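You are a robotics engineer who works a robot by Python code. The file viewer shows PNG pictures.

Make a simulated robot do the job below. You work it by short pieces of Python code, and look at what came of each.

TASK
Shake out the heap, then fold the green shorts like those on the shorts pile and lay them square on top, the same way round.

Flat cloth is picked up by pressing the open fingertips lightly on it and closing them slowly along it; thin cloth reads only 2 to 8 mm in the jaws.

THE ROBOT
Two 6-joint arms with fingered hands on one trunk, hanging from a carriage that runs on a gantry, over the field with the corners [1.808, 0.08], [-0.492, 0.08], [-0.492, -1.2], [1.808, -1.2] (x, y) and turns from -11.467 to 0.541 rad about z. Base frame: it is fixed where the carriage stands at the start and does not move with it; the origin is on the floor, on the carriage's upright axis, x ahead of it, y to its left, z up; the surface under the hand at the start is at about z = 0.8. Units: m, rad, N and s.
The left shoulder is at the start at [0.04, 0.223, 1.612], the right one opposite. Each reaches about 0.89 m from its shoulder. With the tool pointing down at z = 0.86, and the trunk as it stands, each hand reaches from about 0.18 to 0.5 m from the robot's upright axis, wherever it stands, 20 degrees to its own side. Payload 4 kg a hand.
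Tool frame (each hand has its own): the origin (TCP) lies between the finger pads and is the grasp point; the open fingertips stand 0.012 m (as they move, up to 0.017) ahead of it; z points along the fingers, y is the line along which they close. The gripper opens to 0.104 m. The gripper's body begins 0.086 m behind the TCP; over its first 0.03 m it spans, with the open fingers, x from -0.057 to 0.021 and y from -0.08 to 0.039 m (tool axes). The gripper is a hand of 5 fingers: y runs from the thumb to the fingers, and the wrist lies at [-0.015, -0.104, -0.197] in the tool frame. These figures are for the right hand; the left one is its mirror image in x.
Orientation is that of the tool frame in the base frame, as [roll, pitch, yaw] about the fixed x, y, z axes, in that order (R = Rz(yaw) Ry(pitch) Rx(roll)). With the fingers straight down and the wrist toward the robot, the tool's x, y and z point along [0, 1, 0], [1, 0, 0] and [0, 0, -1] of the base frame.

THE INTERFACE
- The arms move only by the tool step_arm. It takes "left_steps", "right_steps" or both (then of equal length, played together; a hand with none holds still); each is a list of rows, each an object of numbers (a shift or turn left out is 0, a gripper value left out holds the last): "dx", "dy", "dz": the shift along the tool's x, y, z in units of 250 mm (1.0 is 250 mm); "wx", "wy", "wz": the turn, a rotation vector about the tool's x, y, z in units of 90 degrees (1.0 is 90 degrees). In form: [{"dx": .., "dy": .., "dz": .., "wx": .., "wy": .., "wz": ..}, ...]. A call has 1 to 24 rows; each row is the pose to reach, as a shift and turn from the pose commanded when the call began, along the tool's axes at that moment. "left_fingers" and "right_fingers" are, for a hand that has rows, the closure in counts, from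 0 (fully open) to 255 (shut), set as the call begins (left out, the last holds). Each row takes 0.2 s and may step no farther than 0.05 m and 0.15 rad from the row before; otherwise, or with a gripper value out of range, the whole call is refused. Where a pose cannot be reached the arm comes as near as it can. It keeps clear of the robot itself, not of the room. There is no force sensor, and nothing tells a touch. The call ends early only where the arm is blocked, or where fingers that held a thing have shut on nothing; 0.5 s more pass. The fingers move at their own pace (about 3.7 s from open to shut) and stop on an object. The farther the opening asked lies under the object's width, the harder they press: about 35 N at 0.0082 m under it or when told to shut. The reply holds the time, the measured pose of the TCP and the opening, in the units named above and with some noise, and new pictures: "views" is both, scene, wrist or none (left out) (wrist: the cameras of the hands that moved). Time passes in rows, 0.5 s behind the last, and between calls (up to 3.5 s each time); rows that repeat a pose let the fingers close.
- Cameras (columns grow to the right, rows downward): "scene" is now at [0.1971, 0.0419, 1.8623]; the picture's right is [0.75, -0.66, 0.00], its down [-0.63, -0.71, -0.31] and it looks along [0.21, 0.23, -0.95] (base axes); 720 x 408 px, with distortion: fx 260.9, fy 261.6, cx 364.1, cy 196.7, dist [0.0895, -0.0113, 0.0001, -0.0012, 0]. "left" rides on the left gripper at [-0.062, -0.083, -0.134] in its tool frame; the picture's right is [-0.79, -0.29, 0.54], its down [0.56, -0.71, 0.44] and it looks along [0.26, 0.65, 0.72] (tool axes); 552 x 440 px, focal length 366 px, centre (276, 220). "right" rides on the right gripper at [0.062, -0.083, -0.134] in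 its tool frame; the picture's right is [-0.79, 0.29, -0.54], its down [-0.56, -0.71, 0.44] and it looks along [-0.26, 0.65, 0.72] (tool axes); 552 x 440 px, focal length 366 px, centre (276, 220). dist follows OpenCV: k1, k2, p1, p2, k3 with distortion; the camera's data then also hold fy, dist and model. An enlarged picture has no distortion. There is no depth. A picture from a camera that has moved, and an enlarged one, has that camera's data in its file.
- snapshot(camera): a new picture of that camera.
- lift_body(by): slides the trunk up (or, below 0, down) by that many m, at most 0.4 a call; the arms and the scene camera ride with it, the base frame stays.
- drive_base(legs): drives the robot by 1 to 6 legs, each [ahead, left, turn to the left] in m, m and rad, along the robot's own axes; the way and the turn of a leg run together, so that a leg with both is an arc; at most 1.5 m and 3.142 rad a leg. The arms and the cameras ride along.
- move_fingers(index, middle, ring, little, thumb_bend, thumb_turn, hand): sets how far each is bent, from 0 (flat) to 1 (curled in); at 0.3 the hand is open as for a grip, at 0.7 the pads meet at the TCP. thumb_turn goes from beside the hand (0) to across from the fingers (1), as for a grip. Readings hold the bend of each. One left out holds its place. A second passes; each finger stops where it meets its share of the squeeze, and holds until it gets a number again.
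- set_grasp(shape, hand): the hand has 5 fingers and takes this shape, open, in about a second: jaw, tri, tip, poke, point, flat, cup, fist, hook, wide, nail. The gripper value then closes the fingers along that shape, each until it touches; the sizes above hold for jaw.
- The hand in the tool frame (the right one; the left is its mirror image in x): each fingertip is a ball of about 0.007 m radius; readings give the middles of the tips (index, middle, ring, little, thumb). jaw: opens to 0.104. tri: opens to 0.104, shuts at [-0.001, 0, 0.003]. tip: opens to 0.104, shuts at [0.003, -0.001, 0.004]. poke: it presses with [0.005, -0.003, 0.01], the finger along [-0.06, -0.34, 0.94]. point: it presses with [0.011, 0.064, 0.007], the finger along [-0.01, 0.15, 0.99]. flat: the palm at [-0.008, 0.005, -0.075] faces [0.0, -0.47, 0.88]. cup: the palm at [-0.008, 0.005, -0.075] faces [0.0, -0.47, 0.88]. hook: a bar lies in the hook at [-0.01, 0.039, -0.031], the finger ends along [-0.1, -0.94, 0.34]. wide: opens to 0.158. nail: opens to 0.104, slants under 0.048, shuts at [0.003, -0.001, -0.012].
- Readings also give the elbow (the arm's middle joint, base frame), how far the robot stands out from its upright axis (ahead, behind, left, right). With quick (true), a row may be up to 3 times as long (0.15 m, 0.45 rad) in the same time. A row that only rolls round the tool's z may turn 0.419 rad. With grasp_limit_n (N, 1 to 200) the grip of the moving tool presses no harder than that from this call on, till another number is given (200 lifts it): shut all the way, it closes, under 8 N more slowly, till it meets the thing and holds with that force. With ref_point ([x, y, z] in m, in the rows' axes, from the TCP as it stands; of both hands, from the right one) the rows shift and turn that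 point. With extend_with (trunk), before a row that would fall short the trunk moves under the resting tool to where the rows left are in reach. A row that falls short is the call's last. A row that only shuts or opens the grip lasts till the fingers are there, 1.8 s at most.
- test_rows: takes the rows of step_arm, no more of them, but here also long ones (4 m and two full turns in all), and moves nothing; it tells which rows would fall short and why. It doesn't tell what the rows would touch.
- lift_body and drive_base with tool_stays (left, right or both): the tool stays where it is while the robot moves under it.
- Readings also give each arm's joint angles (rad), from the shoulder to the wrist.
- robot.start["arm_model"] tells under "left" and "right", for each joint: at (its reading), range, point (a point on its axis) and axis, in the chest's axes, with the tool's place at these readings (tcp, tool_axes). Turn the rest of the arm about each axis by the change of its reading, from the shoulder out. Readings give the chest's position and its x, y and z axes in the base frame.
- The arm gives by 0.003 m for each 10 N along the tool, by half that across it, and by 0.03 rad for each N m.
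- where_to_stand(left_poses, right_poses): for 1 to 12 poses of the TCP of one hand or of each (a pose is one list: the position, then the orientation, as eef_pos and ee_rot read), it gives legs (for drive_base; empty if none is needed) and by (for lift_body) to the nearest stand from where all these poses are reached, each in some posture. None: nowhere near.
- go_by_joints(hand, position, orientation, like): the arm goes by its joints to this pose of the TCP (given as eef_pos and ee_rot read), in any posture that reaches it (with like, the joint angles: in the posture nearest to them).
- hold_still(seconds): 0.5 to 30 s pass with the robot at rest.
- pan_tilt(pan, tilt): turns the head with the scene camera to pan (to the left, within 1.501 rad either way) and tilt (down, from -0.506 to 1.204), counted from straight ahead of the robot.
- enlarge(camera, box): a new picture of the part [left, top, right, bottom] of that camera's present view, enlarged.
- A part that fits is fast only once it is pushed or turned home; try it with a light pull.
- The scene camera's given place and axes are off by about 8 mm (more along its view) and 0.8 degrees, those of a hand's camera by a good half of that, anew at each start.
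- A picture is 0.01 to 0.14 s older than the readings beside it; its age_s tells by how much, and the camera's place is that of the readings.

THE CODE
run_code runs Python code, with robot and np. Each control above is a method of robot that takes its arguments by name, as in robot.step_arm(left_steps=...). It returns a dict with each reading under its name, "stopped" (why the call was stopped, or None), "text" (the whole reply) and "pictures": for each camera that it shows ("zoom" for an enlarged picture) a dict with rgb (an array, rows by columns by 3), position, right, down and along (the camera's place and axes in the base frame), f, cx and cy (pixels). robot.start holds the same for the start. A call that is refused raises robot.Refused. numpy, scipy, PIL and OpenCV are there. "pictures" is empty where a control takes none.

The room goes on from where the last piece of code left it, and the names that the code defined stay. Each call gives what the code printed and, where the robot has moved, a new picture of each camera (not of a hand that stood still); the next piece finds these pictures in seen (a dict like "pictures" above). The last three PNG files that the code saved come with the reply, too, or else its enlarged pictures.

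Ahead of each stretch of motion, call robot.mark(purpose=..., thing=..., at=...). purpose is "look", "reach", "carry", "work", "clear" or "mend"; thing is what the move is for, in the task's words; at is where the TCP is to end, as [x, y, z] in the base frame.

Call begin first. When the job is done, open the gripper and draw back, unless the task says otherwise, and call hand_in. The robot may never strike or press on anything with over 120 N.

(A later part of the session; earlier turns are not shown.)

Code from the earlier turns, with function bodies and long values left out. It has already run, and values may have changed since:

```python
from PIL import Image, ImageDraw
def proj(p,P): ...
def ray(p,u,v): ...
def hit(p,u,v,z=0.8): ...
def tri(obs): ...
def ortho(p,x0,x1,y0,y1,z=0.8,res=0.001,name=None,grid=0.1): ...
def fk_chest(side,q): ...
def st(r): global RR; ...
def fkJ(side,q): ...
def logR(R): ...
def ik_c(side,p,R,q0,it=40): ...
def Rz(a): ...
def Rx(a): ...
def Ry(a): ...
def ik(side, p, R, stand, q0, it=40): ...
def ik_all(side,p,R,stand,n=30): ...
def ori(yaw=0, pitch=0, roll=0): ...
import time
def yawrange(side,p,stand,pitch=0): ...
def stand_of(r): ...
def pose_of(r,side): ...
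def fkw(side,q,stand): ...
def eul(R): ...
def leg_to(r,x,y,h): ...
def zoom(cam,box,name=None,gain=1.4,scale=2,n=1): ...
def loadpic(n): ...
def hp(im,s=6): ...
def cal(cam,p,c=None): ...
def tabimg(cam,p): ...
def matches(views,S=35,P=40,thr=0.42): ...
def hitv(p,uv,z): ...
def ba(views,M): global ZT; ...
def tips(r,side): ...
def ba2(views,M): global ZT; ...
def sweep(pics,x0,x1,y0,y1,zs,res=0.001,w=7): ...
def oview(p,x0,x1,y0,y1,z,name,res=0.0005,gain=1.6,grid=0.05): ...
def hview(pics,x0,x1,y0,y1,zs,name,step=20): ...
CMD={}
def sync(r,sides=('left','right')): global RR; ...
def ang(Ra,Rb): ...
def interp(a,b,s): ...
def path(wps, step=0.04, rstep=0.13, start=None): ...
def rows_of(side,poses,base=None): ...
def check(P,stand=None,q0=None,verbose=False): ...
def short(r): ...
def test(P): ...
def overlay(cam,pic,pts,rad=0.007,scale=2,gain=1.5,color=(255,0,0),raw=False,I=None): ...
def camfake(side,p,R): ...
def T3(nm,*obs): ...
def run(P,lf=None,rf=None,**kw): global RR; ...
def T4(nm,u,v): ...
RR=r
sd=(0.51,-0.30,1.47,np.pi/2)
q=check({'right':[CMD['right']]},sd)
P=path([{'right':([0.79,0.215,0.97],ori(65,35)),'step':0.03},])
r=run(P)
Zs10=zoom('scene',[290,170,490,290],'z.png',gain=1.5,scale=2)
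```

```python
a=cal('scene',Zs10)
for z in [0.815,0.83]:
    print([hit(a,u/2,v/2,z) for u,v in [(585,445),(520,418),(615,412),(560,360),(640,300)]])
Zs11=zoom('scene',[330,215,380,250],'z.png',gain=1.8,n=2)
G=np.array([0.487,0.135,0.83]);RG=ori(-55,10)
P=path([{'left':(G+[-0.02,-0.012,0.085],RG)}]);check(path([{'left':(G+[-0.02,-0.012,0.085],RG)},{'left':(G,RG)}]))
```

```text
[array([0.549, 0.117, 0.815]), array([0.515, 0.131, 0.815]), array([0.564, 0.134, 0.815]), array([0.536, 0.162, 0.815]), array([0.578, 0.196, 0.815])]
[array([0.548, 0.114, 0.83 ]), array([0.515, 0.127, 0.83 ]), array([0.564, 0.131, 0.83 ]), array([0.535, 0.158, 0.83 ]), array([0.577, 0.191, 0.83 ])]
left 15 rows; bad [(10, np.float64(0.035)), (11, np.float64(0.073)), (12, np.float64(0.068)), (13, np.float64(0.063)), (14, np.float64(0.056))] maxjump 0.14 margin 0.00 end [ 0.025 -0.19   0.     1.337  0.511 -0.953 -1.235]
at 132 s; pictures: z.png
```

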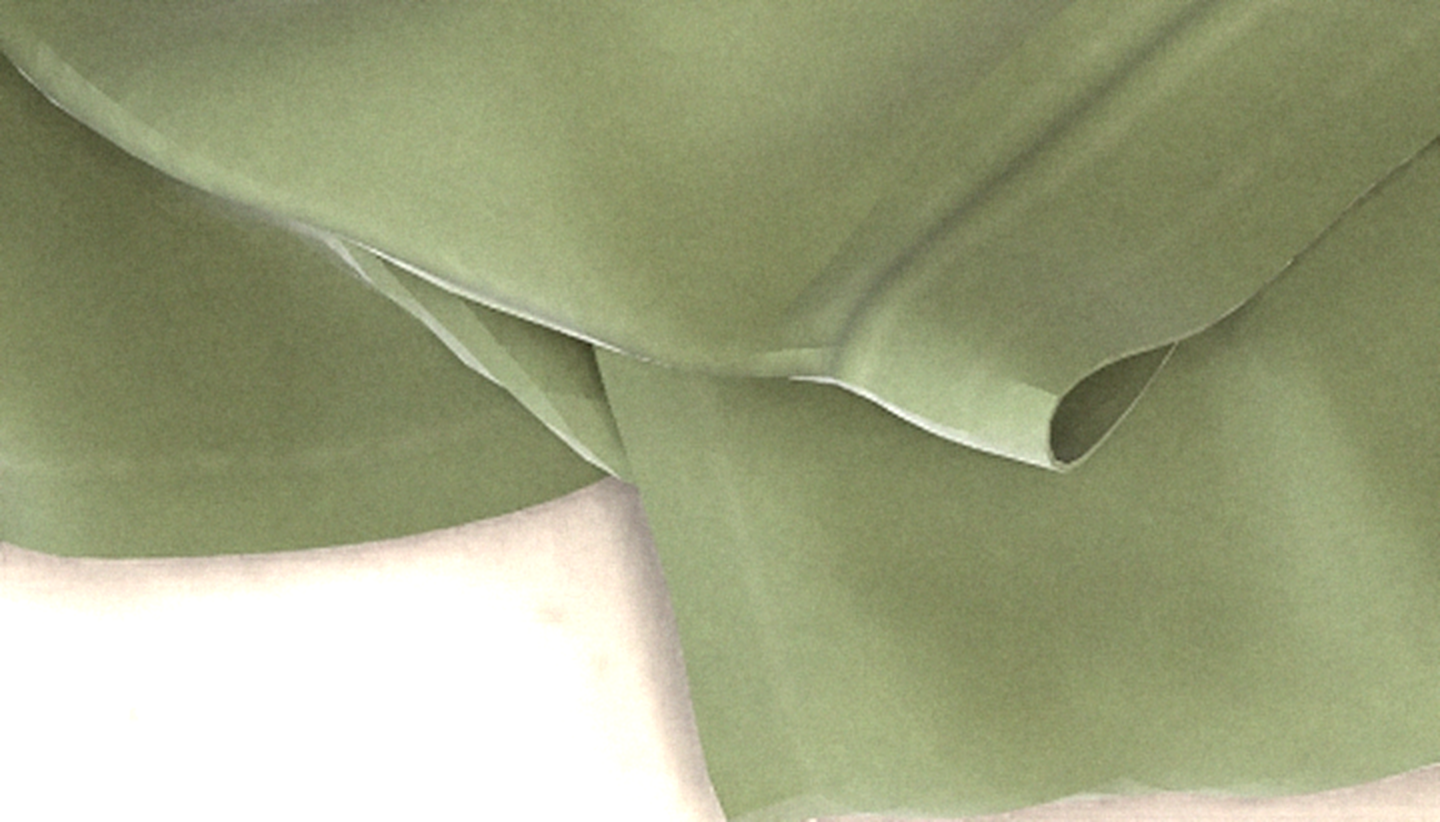

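```python
G=np.array([0.541,0.137,0.83]);RG=ori(-42,8)
sd=(0.675,-0.30,1.4725,np.pi/2)
check({'right':[CMD['right']]},sd)
check(path([{'left':(G+[-0.01,-0.012,0.075],RG)},{'left':(G,RG)}],start={'left':(CMD['left'][0]+[0.156,0,0],CMD['left'][1])}),sd)
```

```text
right 1 rows; bad [] maxjump 0.38 margin 0.33 end [ 0.183  0.136  0.     1.443  1.341 -1.193 -1.377]
left 13 rows; bad [] maxjump 0.17 margin 0.09 end [-0.042 -0.097  0.     1.447  0.555 -0.875 -1.012]
at 132 s; pictures: none, as the robot has not moved
```

```python
robot.mark(purpose='reach',thing='left waist corner of the green shorts',at=G.tolist())
r=robot.drive_base(legs=[leg_to(RR,0.675,-0.30,stand_of(RR)[3])],tool_stays='right');sync(r);short(r)
P=path([{'left':(G+[-0.01,-0.012,0.075],RG)}]);check(P);r=run(P,lf=145)
Zs11=zoom('scene',[295,205,355,250],'z.png',gain=1.8,n=2)
Zl11=zoom('left',[240,220,460,440],'z2.png',gain=2.0,n=2)
```

```text
t 135.7 stopped None | L [0.5629, 0.1782, 1.0058] 0.0768 | R [0.7948, 0.215, 0.9695] 0.0 | chest [0.6789, -0.2997, 1.4725]
left 11 rows; bad [] maxjump 0.11 margin 0.09 end [-0.127 -0.096  0.     1.767  0.484 -1.087 -0.883]
t 138.3 stopped None | L [0.5299, 0.1251, 0.9049] 0.0445 | R [0.7944, 0.2149, 0.9694] 0.0 | chest [0.6785, -0.2998, 1.4725]
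at 138 s; pictures: scene, right, left, z.png, z2.png
```

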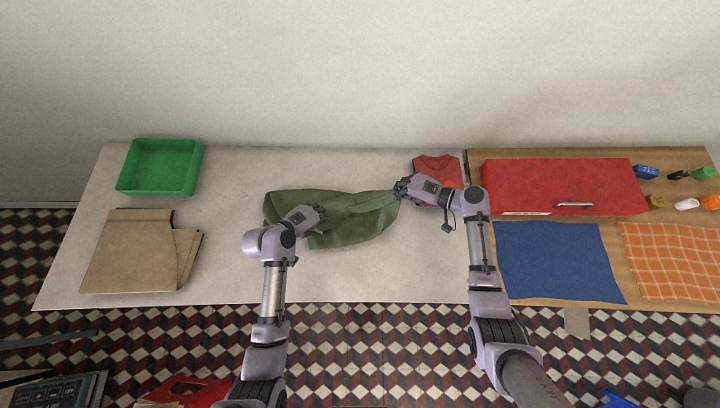

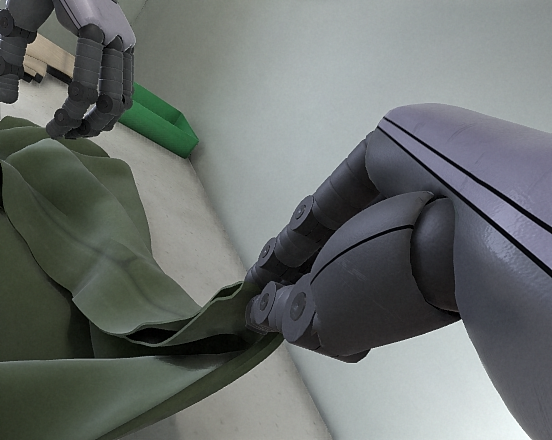

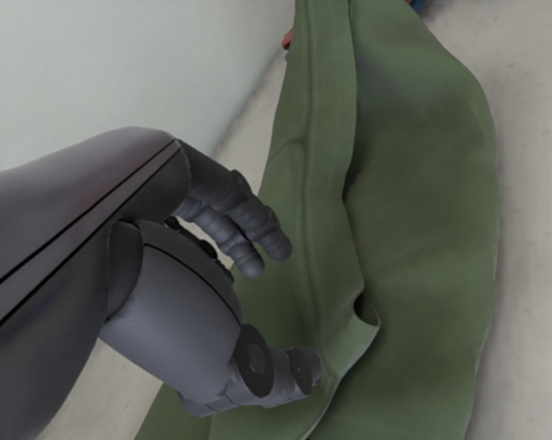

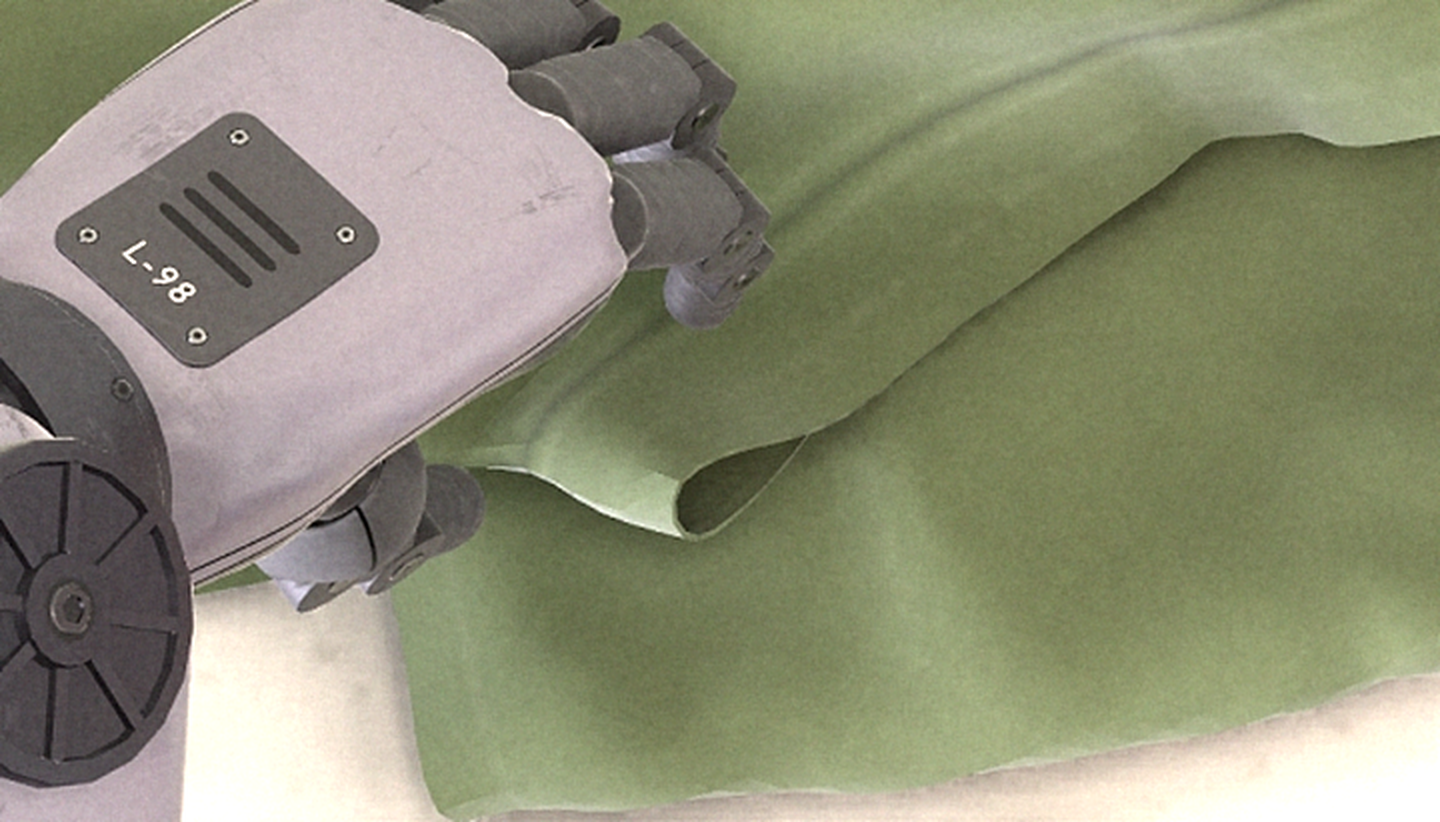

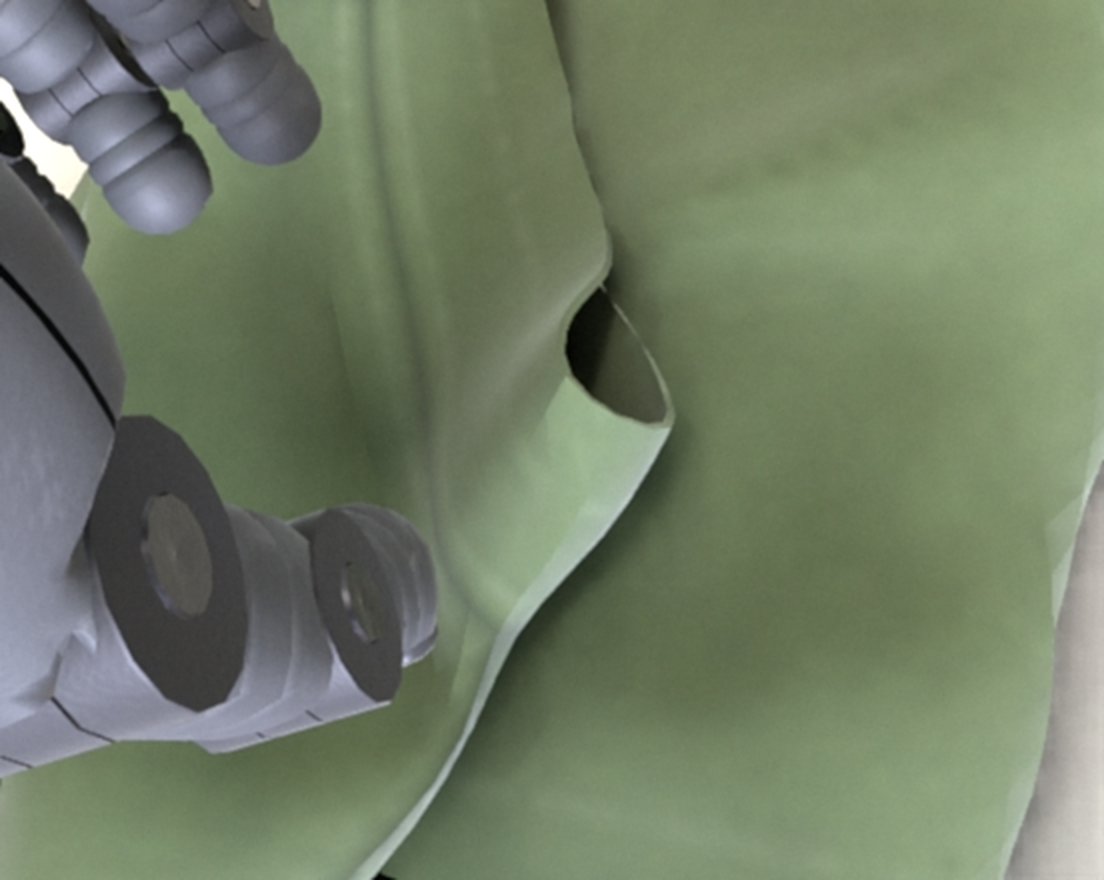

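```python
a=cal('scene',Zs11);b=cal('left',Zl11)
T3('corner',(a,695,540),(b,670,426));T3('seam end',(a,528,465),(b,500,628));T3('loop top',(a,678,485),(b,568,375));T3('loop end',(a,808,436),(b,602,285))
T3('edge',(a,960,328),(b,572,105))
X=hit(b,1040/2,780/2,0.805);print(X)
H,Q=hview([a,b],0.47,0.63,0.06,0.22,np.arange(0.79,0.86,0.001),'o.png',step=12)
```

```text
corner [0.547 0.11  0.837] [[-0.3, -0.5], [0.8, -0.3]]
seam end [0.513 0.126 0.831] [[-0.9, -0.6], [1.3, -0.9]]
loop top [0.546 0.117 0.854] [[-0.7, -0.8], [1.4, -0.6]]
loop end [0.566 0.133 0.83 ] [[-1.6, -1.9], [3.0, -1.1]]
edge [0.595 0.154 0.829] [[0.2, 0.1], [-0.1, 0.0]]
[0.527 0.064 0.805]
at 138 s; pictures: o.png
```

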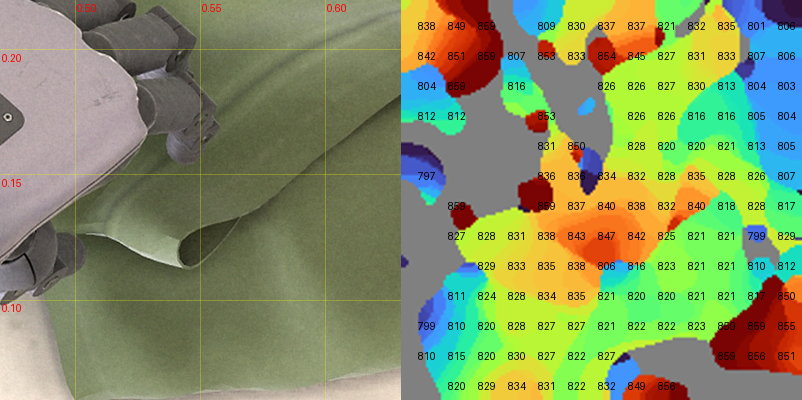

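```python
G=np.array([0.541,0.131,0.833]);RG=ori(-40,6)
P=path([{'left':(G+[-0.003,-0.004,0.03],RG),'step':0.025},{'left':(G,RG),'step':0.015}]);check(P);r=run(P)
Zl=zoom('left',[180,200,420,440],'z.png',gain=2.2)
r=run(path([{'left':(G,None),'n':1}]),lf=255);print(r['left_bend'])
robot.mark(purpose='work',thing='the green shorts: lift by both waist corners',at=[0.50,0.15,1.0])
r=run(path([{'left':(G+[-0.015,0.005,0.06],ori(-45,12)),'step':0.02}]))
Zl=zoom('left',[180,200,420,440],'z2.png',gain=2.2)
```

```text
left 5 rows; bad [] maxjump 0.08 margin 0.07 end [-0.059 -0.117  0.     1.477  0.476 -0.888 -0.946]
t 139.9 stopped None | L [0.5399, 0.1309, 0.8333] 0.0445 | R [0.7939, 0.2149, 0.9692] 0.0 | chest [0.6784, -0.2998, 1.4725]
t 142.3 stopped None | L [0.5402, 0.1307, 0.8332] 0.0 | R [0.794, 0.215, 0.9693] 0.0 | chest [0.6785, -0.2998, 1.4725]
[0.68, 0.7, 0.72, 0.72, 0.7, 1.0]
t 143.7 stopped None | L [0.5252, 0.135, 0.8932] 0.0 | R [0.794, 0.215, 0.9692] 0.0 | chest [0.6785, -0.2998, 1.4725]
at 144 s; pictures: scene, left, z.png, z2.png
```

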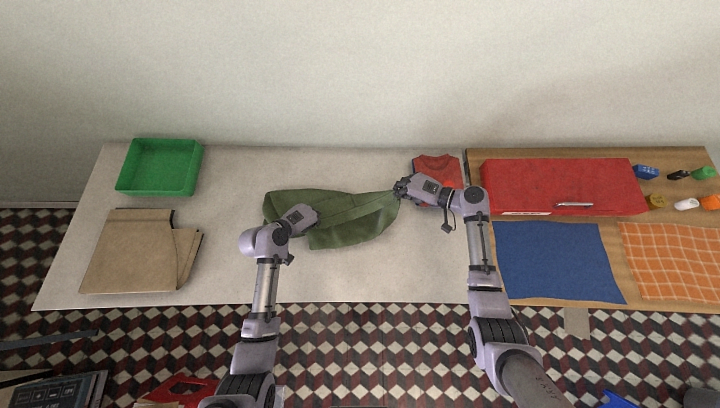

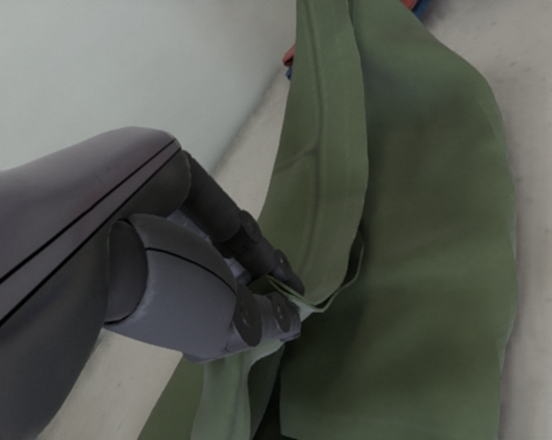

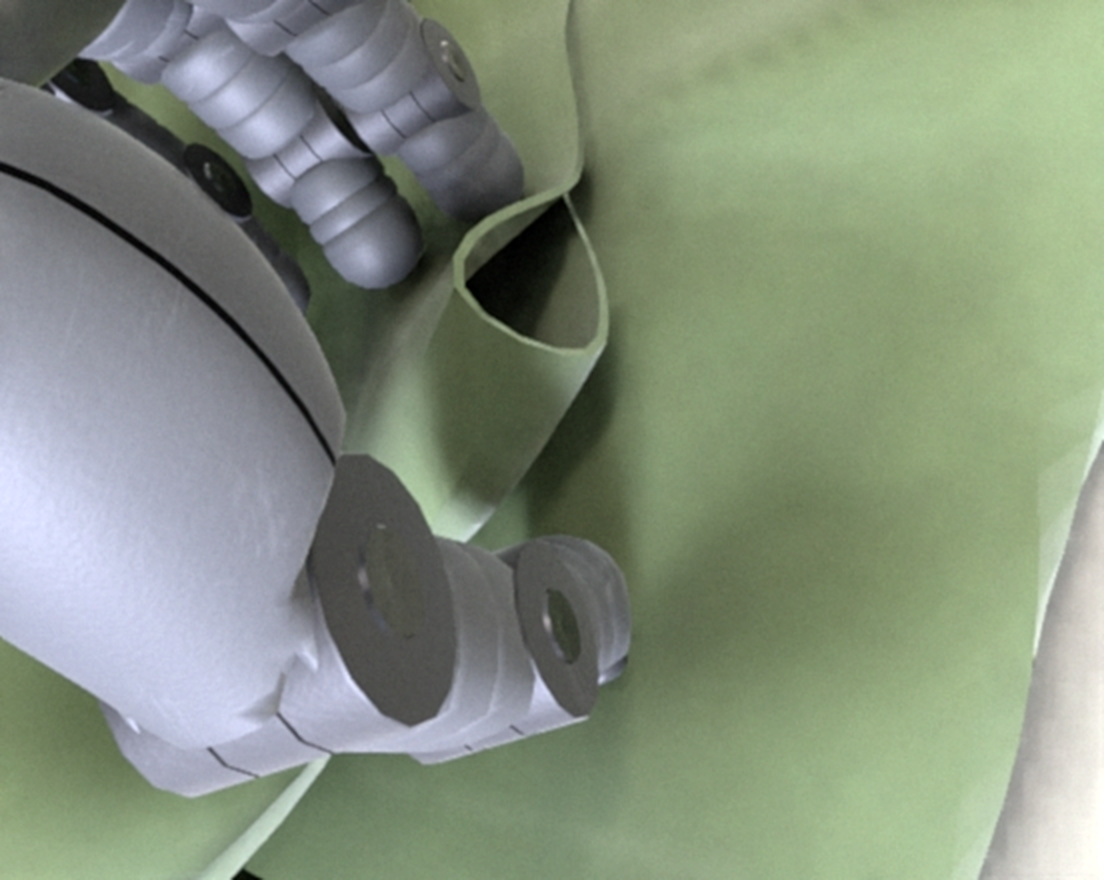

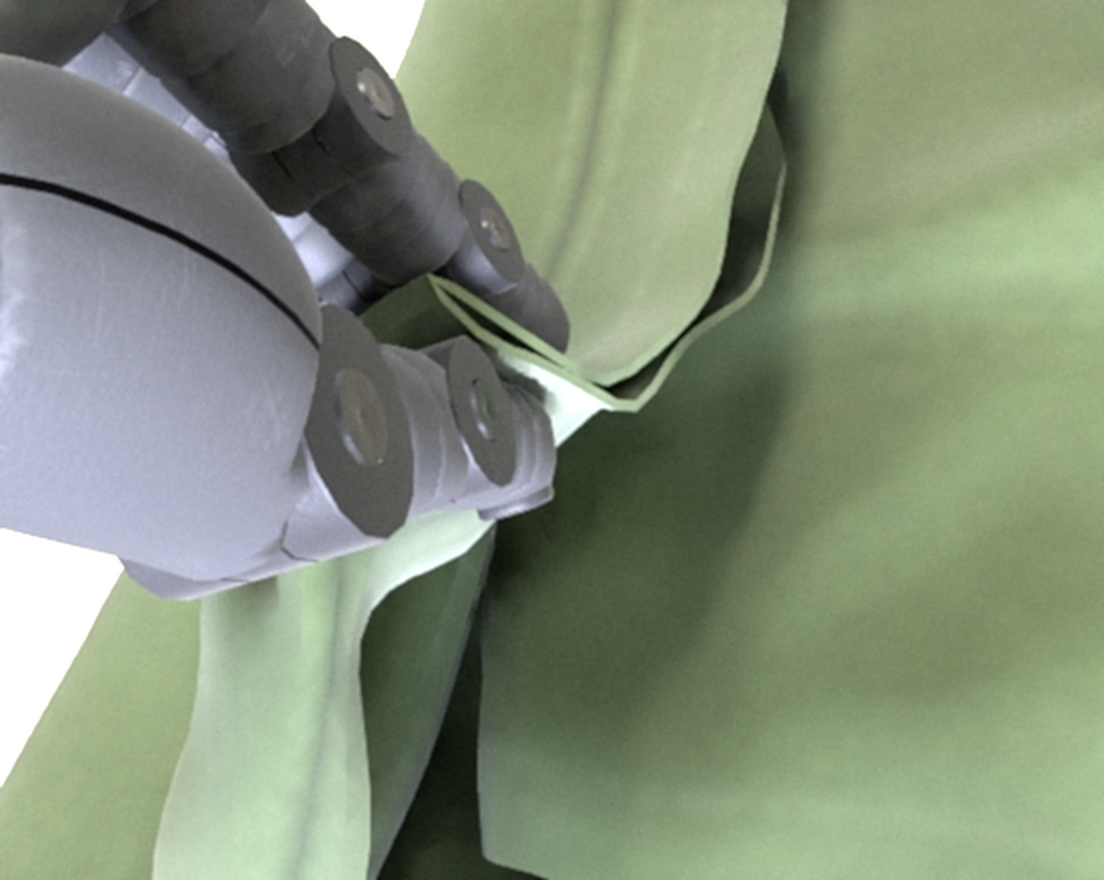

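```python
cx=0.6785
P=path([{'left':([cx-0.155,0.19,1.02],ori(-60,25)),'right':([cx+0.14,0.20,1.04],ori(65,32)),'step':0.035},
        {'left':([cx-0.158,0.22,1.20],ori(-65,40)),'right':([cx+0.158,0.22,1.20],ori(65,40)),'step':0.035}]);check(P)
robot.mark(purpose='work',thing='the green shorts: lift and spread by the waistband',at=[0.34,0.22,1.345])
r=run(P)
r=robot.lift_body(by=0.145);sync(r);short(r)
r=robot.drive_base(legs=[leg_to(RR,0.50,-0.30,np.pi/2)]);sync(r);short(r)
Z=zoom('scene',[250,100,480,260],'z.png',gain=1.5)
```

```text
left 10 rows; bad [] maxjump 0.11 margin 0.21 end [ 0.24   0.41   0.     1.976  1.488 -1.224 -0.788]
right 10 rows; bad [] maxjump 0.09 margin 0.35 end [ 0.233  0.425  0.     1.981  1.495 -1.21  -0.785]
t 146.3 stopped None | L [0.5196, 0.2194, 1.2004] 0.0 | R [0.8358, 0.2197, 1.2003] 0.0 | chest [0.6785, -0.3, 1.4724]
t 148.8 stopped None | L [0.5202, 0.2194, 1.3438] 0.0 | R [0.8356, 0.2198, 1.3441] 0.0 | chest [0.6785, -0.2998, 1.6167]
t 150.3 stopped None | L [0.3455, 0.2212, 1.345] 0.0 | R [0.6612, 0.218, 1.3443] 0.0 | chest [0.4987, -0.2998, 1.6167]
at 151 s; pictures: scene, right, left, z.png
```

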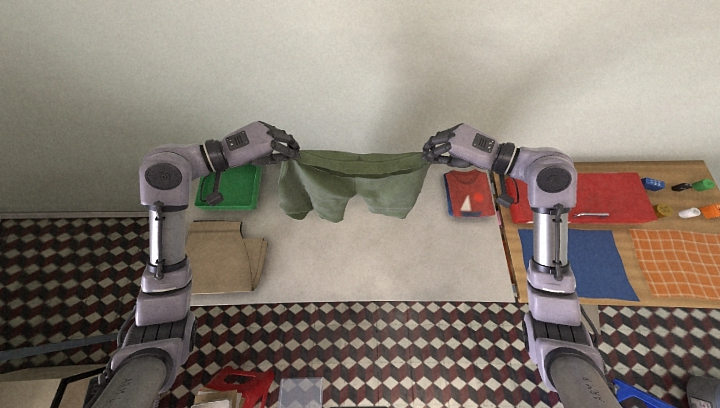

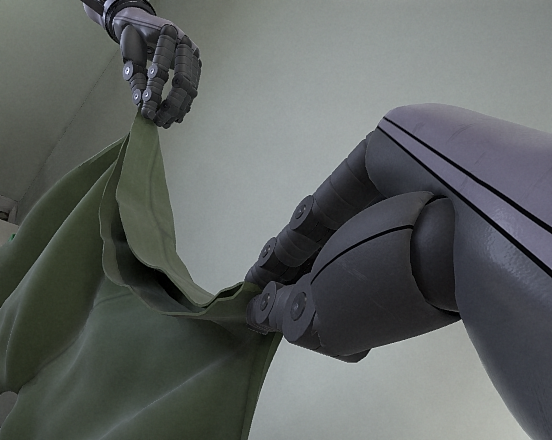

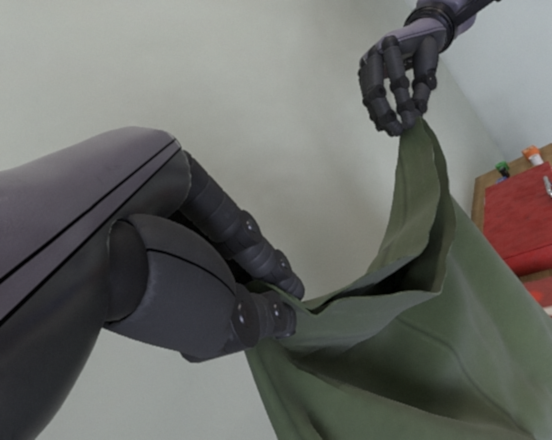

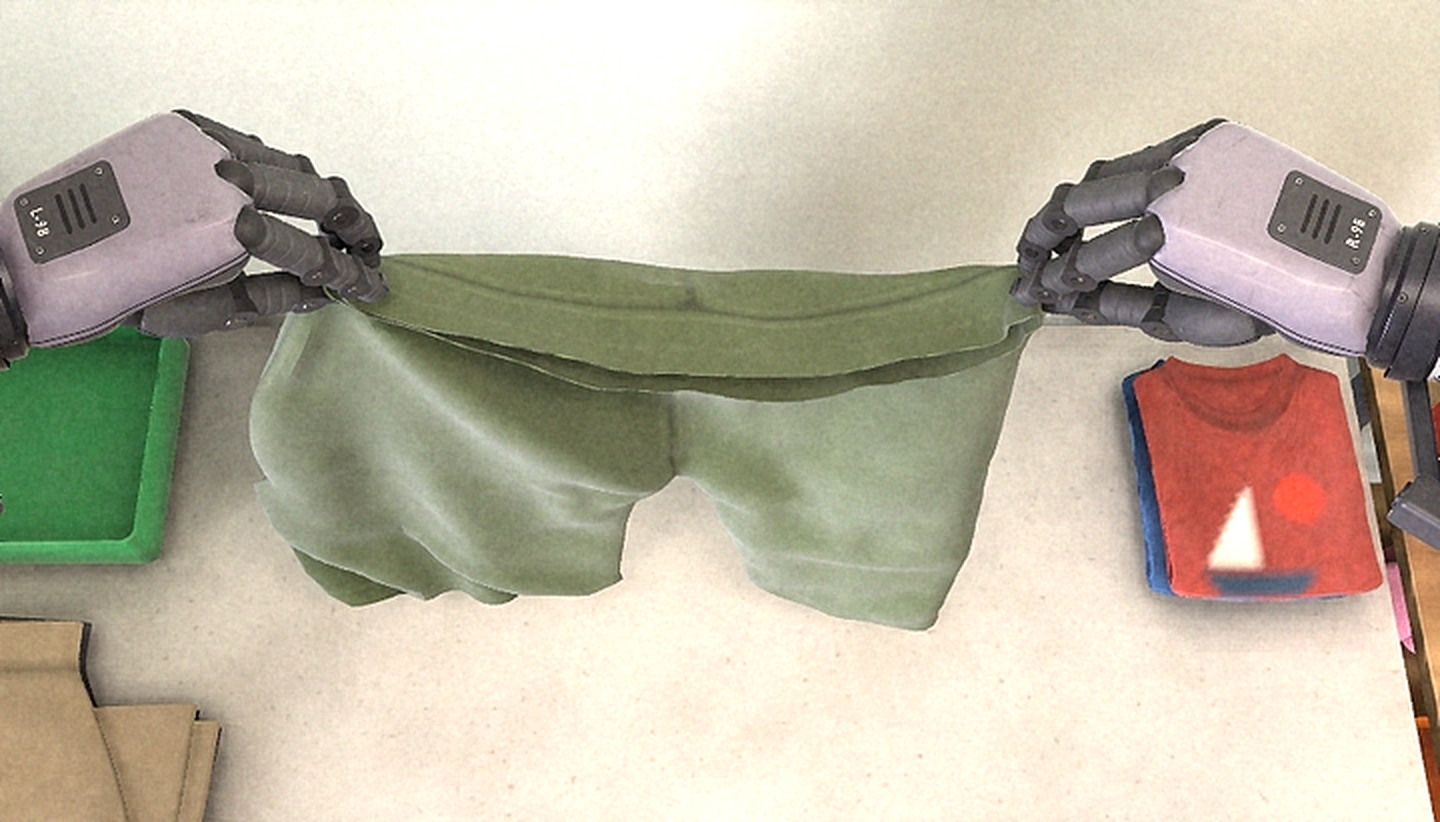

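```python
Zs12=zoom('scene',[280,130,440,230],'z.png',gain=1.5)
Zr12=zoom('right',[60,110,300,360],'z2.png',gain=2.0)
Zl12=zoom('left',[260,110,552,440],'z3.png',gain=2.0)
```

```text
at 157 s; pictures: z.png, z2.png, z3.png
```

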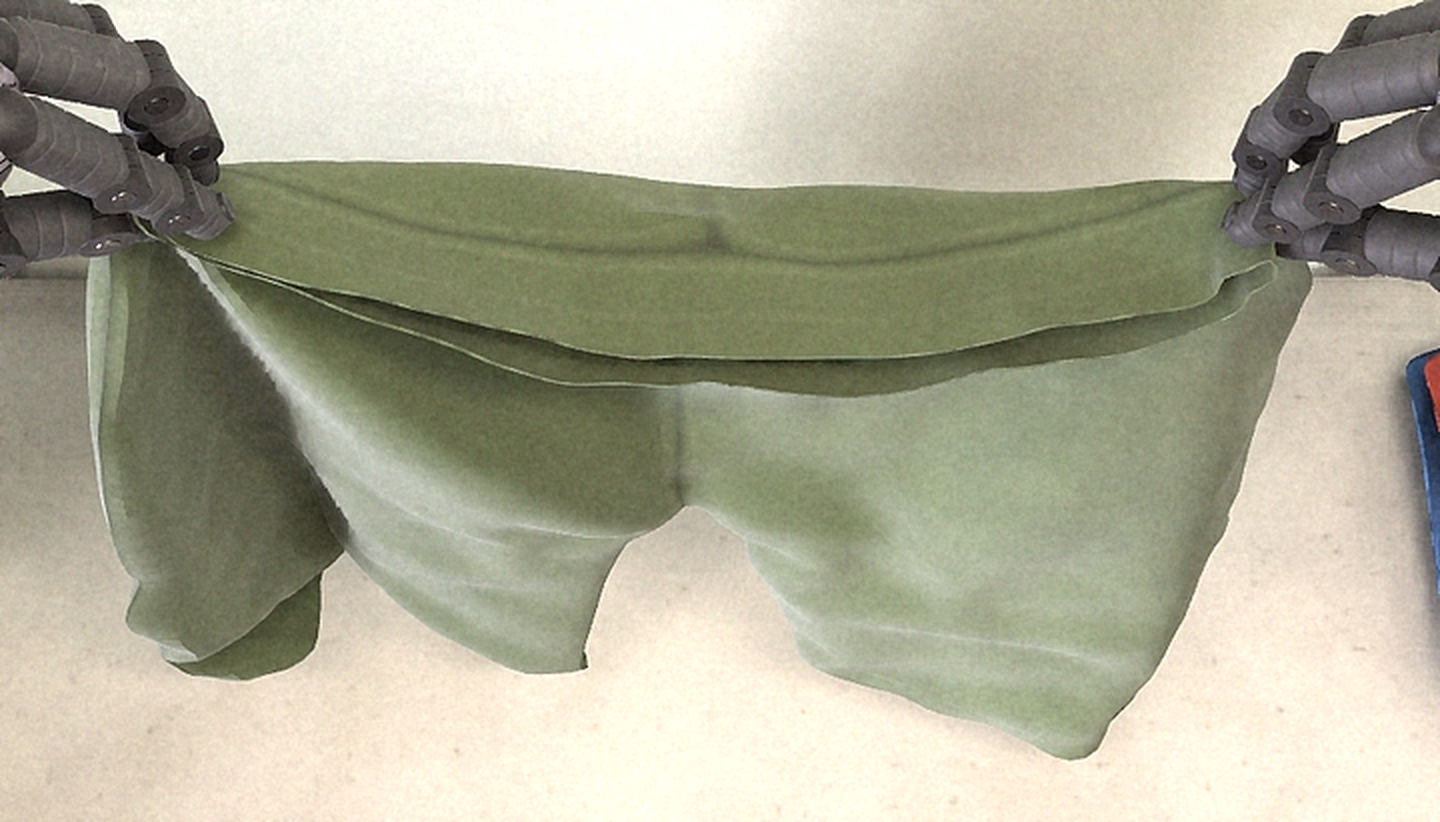

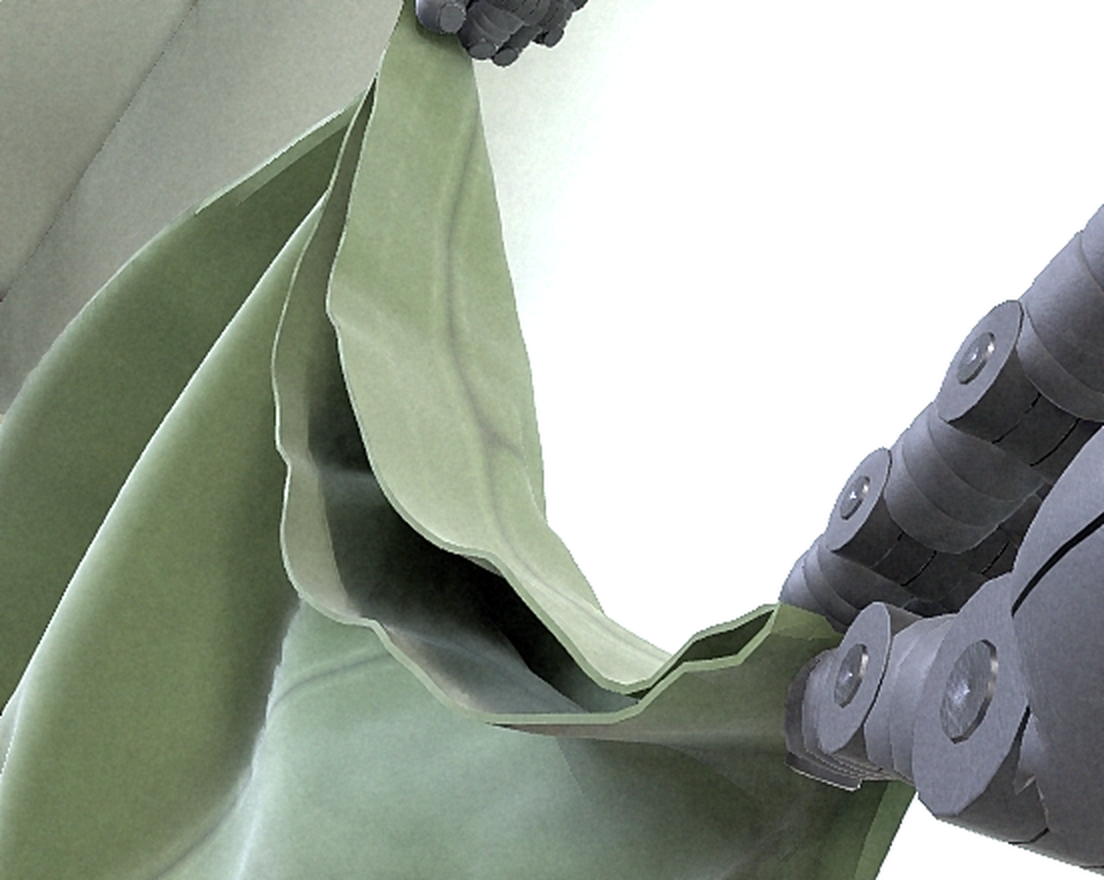

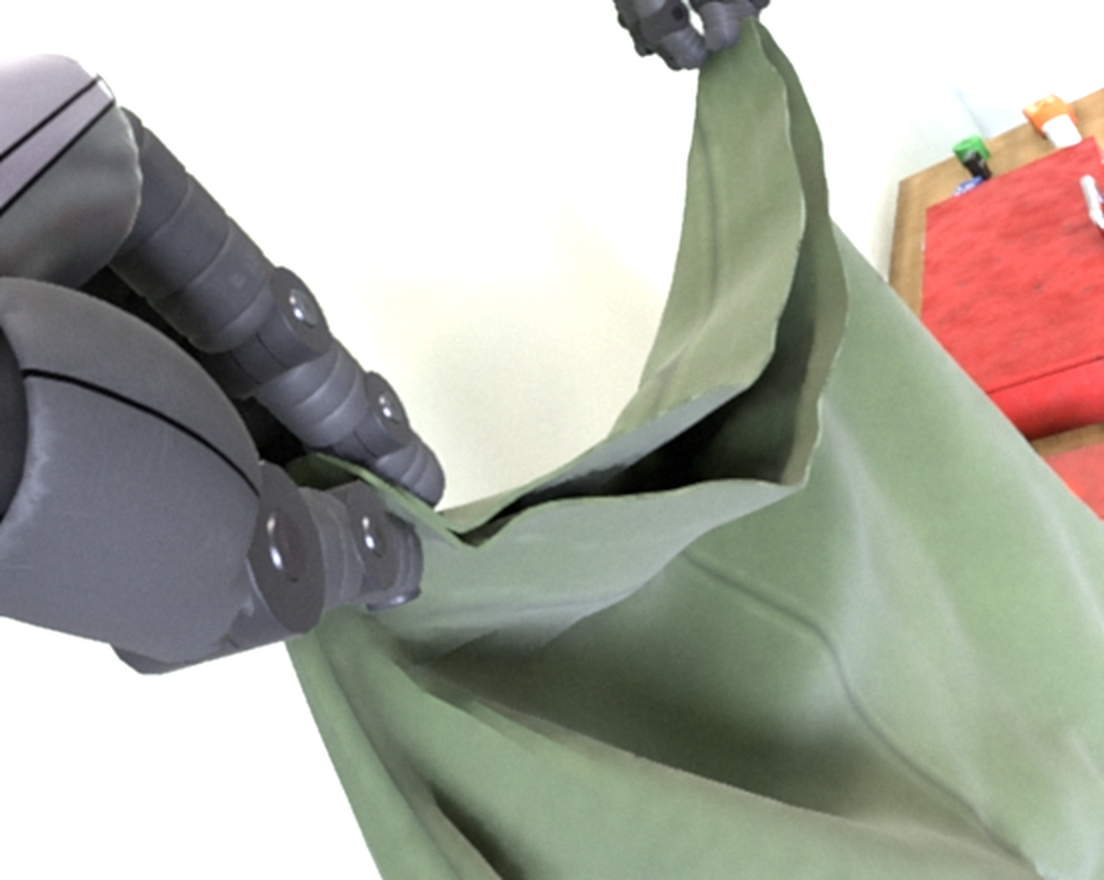

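```python
a=cal('scene',Zs12);b=cal('right',Zr12);c=cal('left',Zl12)
J=T3('junction',(a,715,250),(b,488,438))
T3('crotch',(a,686,503),(c,1035,872))
pl,pr_=CMD['left'][0],CMD['right'][0];print(pl,pr_,np.linalg.norm(J-pl),np.linalg.norm(J-pr_))
```

```text
junction [0.501 0.241 1.281] [[0.6, -2.6], [-3.6, -0.3]]
crotch [0.488 0.234 1.076] [[0.0, 1.5], [-2.2, -0.4]]
[0.345 0.221 1.345] [0.661 0.218 1.344] 0.16968037191920668 0.1733318728841662
at 157 s; pictures: none, as the robot has not moved
```

```python
robot.mark(purpose='work',thing='the green shorts: shake them out',at=[0.331,0.22,1.36])
cx=0.50;hw=0.169
RL,RRt=ori(-68,40),ori(68,40)
def both(y,z,hw_=None,RL_=None,RR_=None,c=None,**k):
    h=hw if hw_ is None else hw_;c=cx if c is None else c
    return dict(left=([c-h,y,z],RL if RL_ is None else RL_),right=([c+h,y,z],RRt if RR_ is None else RR_),**k)
P=path([both(0.22,1.36,n=3)])
r=run(P)
seq=[(0.07,0.015),(0.07,0.015),(-0.04,-0.015),(-0.04,-0.015)]*3+[(0,0)]*2
P={s:[(CMD[s][0]+[0,dy,dz],CMD[s][1]) for dz,dy in seq] for s in ['left','right']}
check(P)
r=run(P,quick=True);r=robot.hold_still(seconds=2);RR=r
Zs12=zoom('scene',[270,120,450,240],'z.png',gain=1.5)
```

```text
t 157.9 stopped None | L [0.3327, 0.2195, 1.3596] 0.0 | R [0.67, 0.22, 1.3598] 0.0 | chest [0.4996, -0.2998, 1.6167]
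left 14 rows; bad [] maxjump 0.26 margin 0.53 end [ 0.273  0.49   0.     1.956  1.594 -1.234 -0.796]
right 14 rows; bad [] maxjump 0.26 margin 0.54 end [ 0.292  0.456  0.     1.942  1.576 -1.266 -0.8  ]
t 161.4 stopped None | L [0.3327, 0.2199, 1.3593] 0.0 | R [0.6704, 0.2205, 1.3603] 0.0 | chest [0.4995, -0.2997, 1.6167]
at 164 s; pictures: scene, right, left, z.png
```

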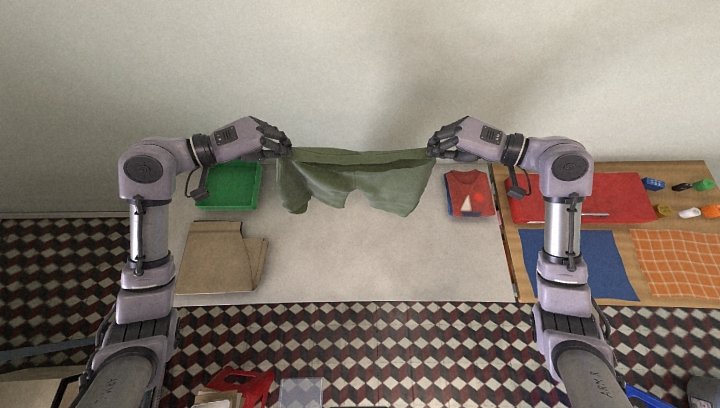

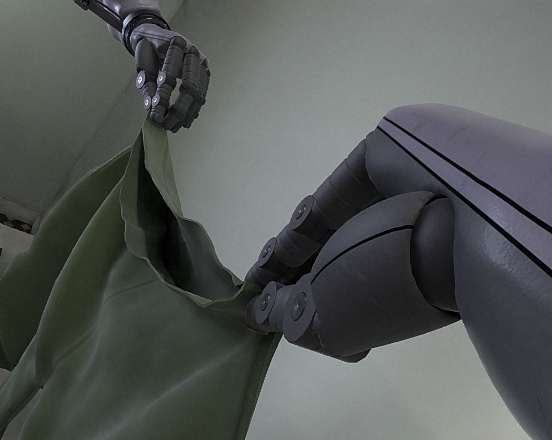

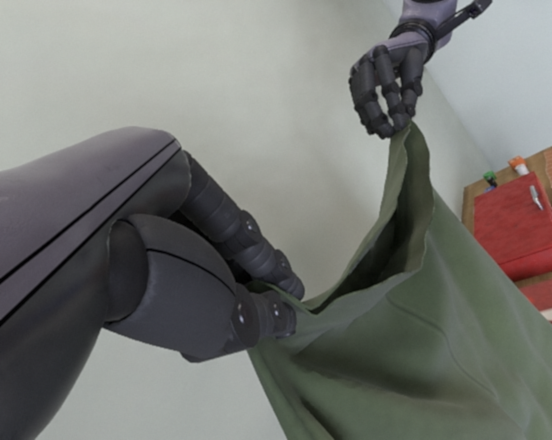

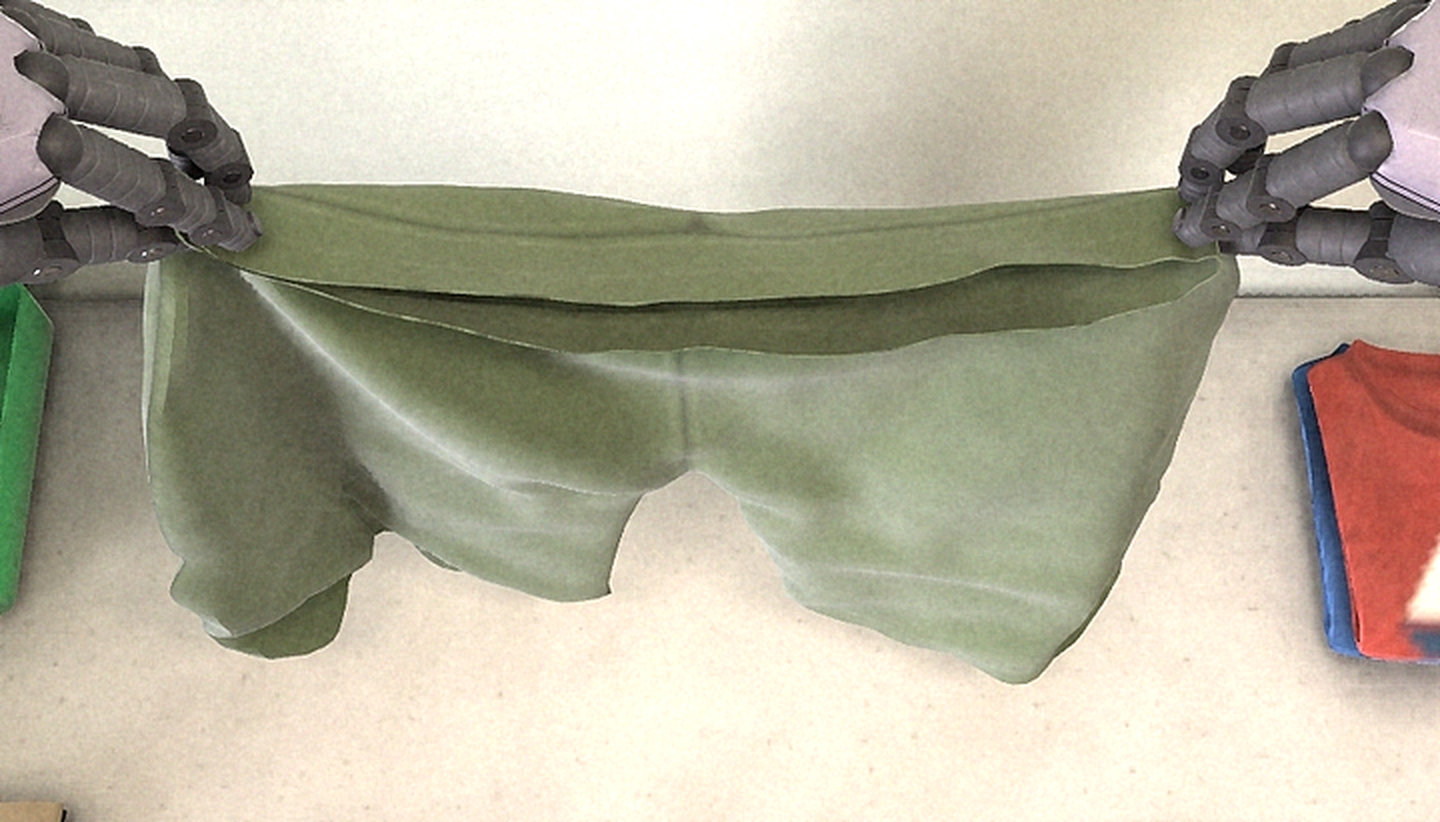

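```python
from scipy.spatial import Delaunay
import scipy.sparse as sp
def make_mesh(h=0.024):
    side=lambda v:np.interp(v,[0,0.04,0.15,0.26,0.44],[0.185,0.185,0.24,0.272,0.29])
    nv=19;nu=11;V=[];idx={};F=[]
    vs=np.linspace(0,0.44,nv)
    for s in(-1,1):
        for j,v in enumerate(vs):
            u0=max(0,(v-0.245)/0.195*0.035)
            for i,u in enumerate(np.linspace(u0,side(v),nu)):
                if i==0 and u0==0 and s==1: idx[s,j,i]=idx[-1,j,0];continue
                idx[s,j,i]=len(V);V.append([s*u,v])
        for j in range(nv-1):
            for i in range(nu-1):
                a,b,c,d=idx[s,j,i],idx[s,j,i+1],idx[s,j+1,i+1],idx[s,j+1,i]
                F+=[[a,b,c],[a,c,d]] if (i+j)%2 else [[a,b,d],[b,c,d]]
    return np.array(V),np.array(F),idx
UV,FF,IDX=make_mesh();NV=len(UV)
E={}
for f in FF:
    for k in range(3):E.setdefault(tuple(sorted((f[k],f[(k+1)%3]))),[]).append(f[(k+2)%3])
EE=np.array(list(E));L0=np.linalg.norm(UV[EE[:,0]]-UV[EE[:,1]],axis=1)
cr=lambda a,b:abs(a[0]*b[1]-a[1]*b[0])
Ar=np.zeros(NV)
for f in FF:Ar[f]+=cr(UV[f[1]]-UV[f[0]],UV[f[2]]-UV[f[0]])/6
Qm=sp.lil_matrix((NV,NV));cot=lambda a,b:a@b/cr(a,b)
for (i,j),o in E.items():
    if len(o)<2:continue
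    k,l=o;e0=UV[j]-UV[i];e1=UV[k]-UV[i];e2=UV[l]-UV[i];e3=UV[k]-UV[j];e4=UV[l]-UV[j]
    c1,c2,c3,c4=cot(e0,e1),cot(e0,e2),cot(-e0,e3),cot(-e0,e4);K=np.array([c3+c4,c1+c2,-c1-c3,-c2-c4]);A=(cr(e0,e1)+cr(e0,e2))/2
    ii=[i,j,k,l];Qm[np.ix_(ii,ii)]+=np.outer(K,K)/A*1.5
Qm=Qm.tocsr();Dm=sp.csr_matrix((np.r_[np.ones(len(EE)),-np.ones(len(EE))],(np.r_[np.arange(len(EE)),np.arange(len(EE))],np.r_[EE[:,1],EE[:,0]])),shape=(len(EE),NV));DmT=Dm.T.tocsr()
PIN=[IDX[-1,1,9],IDX[1,1,9]]
def csim(X,Vv,rows,c=0.022,drag=0.3,T=None,damp=0.2,mu=0.6,snap=()):
    rho=0.4;m=(rho*Ar)[:,None];B=rho*9.8*c**3;dt=4e-4;X=X.copy();Vv=Vv.copy();out=[]
    rows=np.array(rows,float);ts=np.arange(len(rows))*0.2;T=T or ts[-1]+0.8
    h=rows[0].copy();hv=np.zeros(2);w=11
    for n in range(int(T/dt)):
        t=n*dt
        if n%25==0:
            aim=np.array([np.interp(t-0.05,ts,rows[:,k]) for k in range(2)])
            fn=np.cross(X[FF[:,1]]-X[FF[:,0]],X[FF[:,2]]-X[FF[:,0]])*np.sign(UV[FF].mean(1)[:,:1]);N=np.zeros_like(X)
            for k in range(3):np.add.at(N,FF[:,k],fn)
            N/=np.linalg.norm(N,axis=1)[:,None]
        hv+=dt*(w*w*(aim-h)-2*w*hv);h+=dt*hv
        d=Dm@X;l=np.sqrt((d*d).sum(1));u=d/l[:,None];f=150*(l-L0)+0.02*((Dm@Vv)*u).sum(1)
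        vn=(Vv*N).sum(1)
        Fo=-(DmT@(u*f[:,None]))-B*(Qm@(X+0.004*Vv))-(drag*Ar*vn*np.abs(vn))[:,None]*N
        Vv+=dt*(Fo/m-damp*Vv);Vv[:,2]-=9.8*dt
        ct=(X[:,2]+dt*Vv[:,2]<0.8)&(X[:,1]>-0.103)&(X[:,2]>0.78)
        if ct.any():
            dv=(0.8-X[ct,2])/dt*0.2-Vv[ct,2];dv=np.maximum(dv,0);Vv[ct,2]+=dv;s=np.linalg.norm(Vv[ct,:2],axis=1)+1e-9
            Vv[ct,:2]*=np.maximum(0,1-mu*dv/s)[:,None]
        wl=X[:,1]>0.488;Vv[wl,1]=np.minimum(Vv[wl,1],0)
        X+=dt*Vv
        for p_ in PIN:X[p_]=[UV[p_,0],h[0],h[1]];Vv[p_]=[0,hv[0],hv[1]]
        if n%250==0:out.append(X.copy())
    return X,Vv,out
def draw(X,sz=330,view='top'):
    I=Image.new('RGB',(sz,sz),(235,235,235));D=ImageDraw.Draw(I);s=sz/0.75
    fn=np.cross(X[FF[:,1]]-X[FF[:,0]],X[FF[:,2]]-X[FF[:,0]])*np.sign(UV[FF].mean(1)[:,:1]);fn/=np.linalg.norm(fn,axis=1)[:,None]
    for k in np.argsort(X[FF].mean(1)[:,2]):
        g=int(60+150*abs(fn[k,2]));D.polygon([((x+.375)*s,(0.55-y)*s) for x,y,z in X[FF[k]]],fill=(g//2,g,g//2) if fn[k,2]>0 else (g,g//3,g//3))
    D.line([0,(0.55-.49)*s,sz,(0.55-.49)*s],fill=(0,0,0));D.line([0,(0.55+.103)*s,sz,(0.55+.103)*s],fill=(0,0,0));return I
t0=time.time();HS={}
for c_ in [0.018,0.028]:
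    X=np.c_[UV[:,0],0.22+0.02*(UV[:,0]/0.29)**3*UV[:,1]/0.44,1.36+0.024-UV[:,1]]
    X,Vv,_=csim(X,X*0,[(0.22,1.36)],c=c_,T=2.5,damp=3);HS[c_]=X
Image.fromarray(np.hstack([np.array(draw(X)) for X in HS.values()])).save('o.png');print(time.time()-t0,[X[:,2].min() for X in HS.values()])
```

```text
1.8875837326049805 [np.float64(0.9348926753092819), np.float64(0.937621593804069)]
at 164 s; pictures: o.png
```

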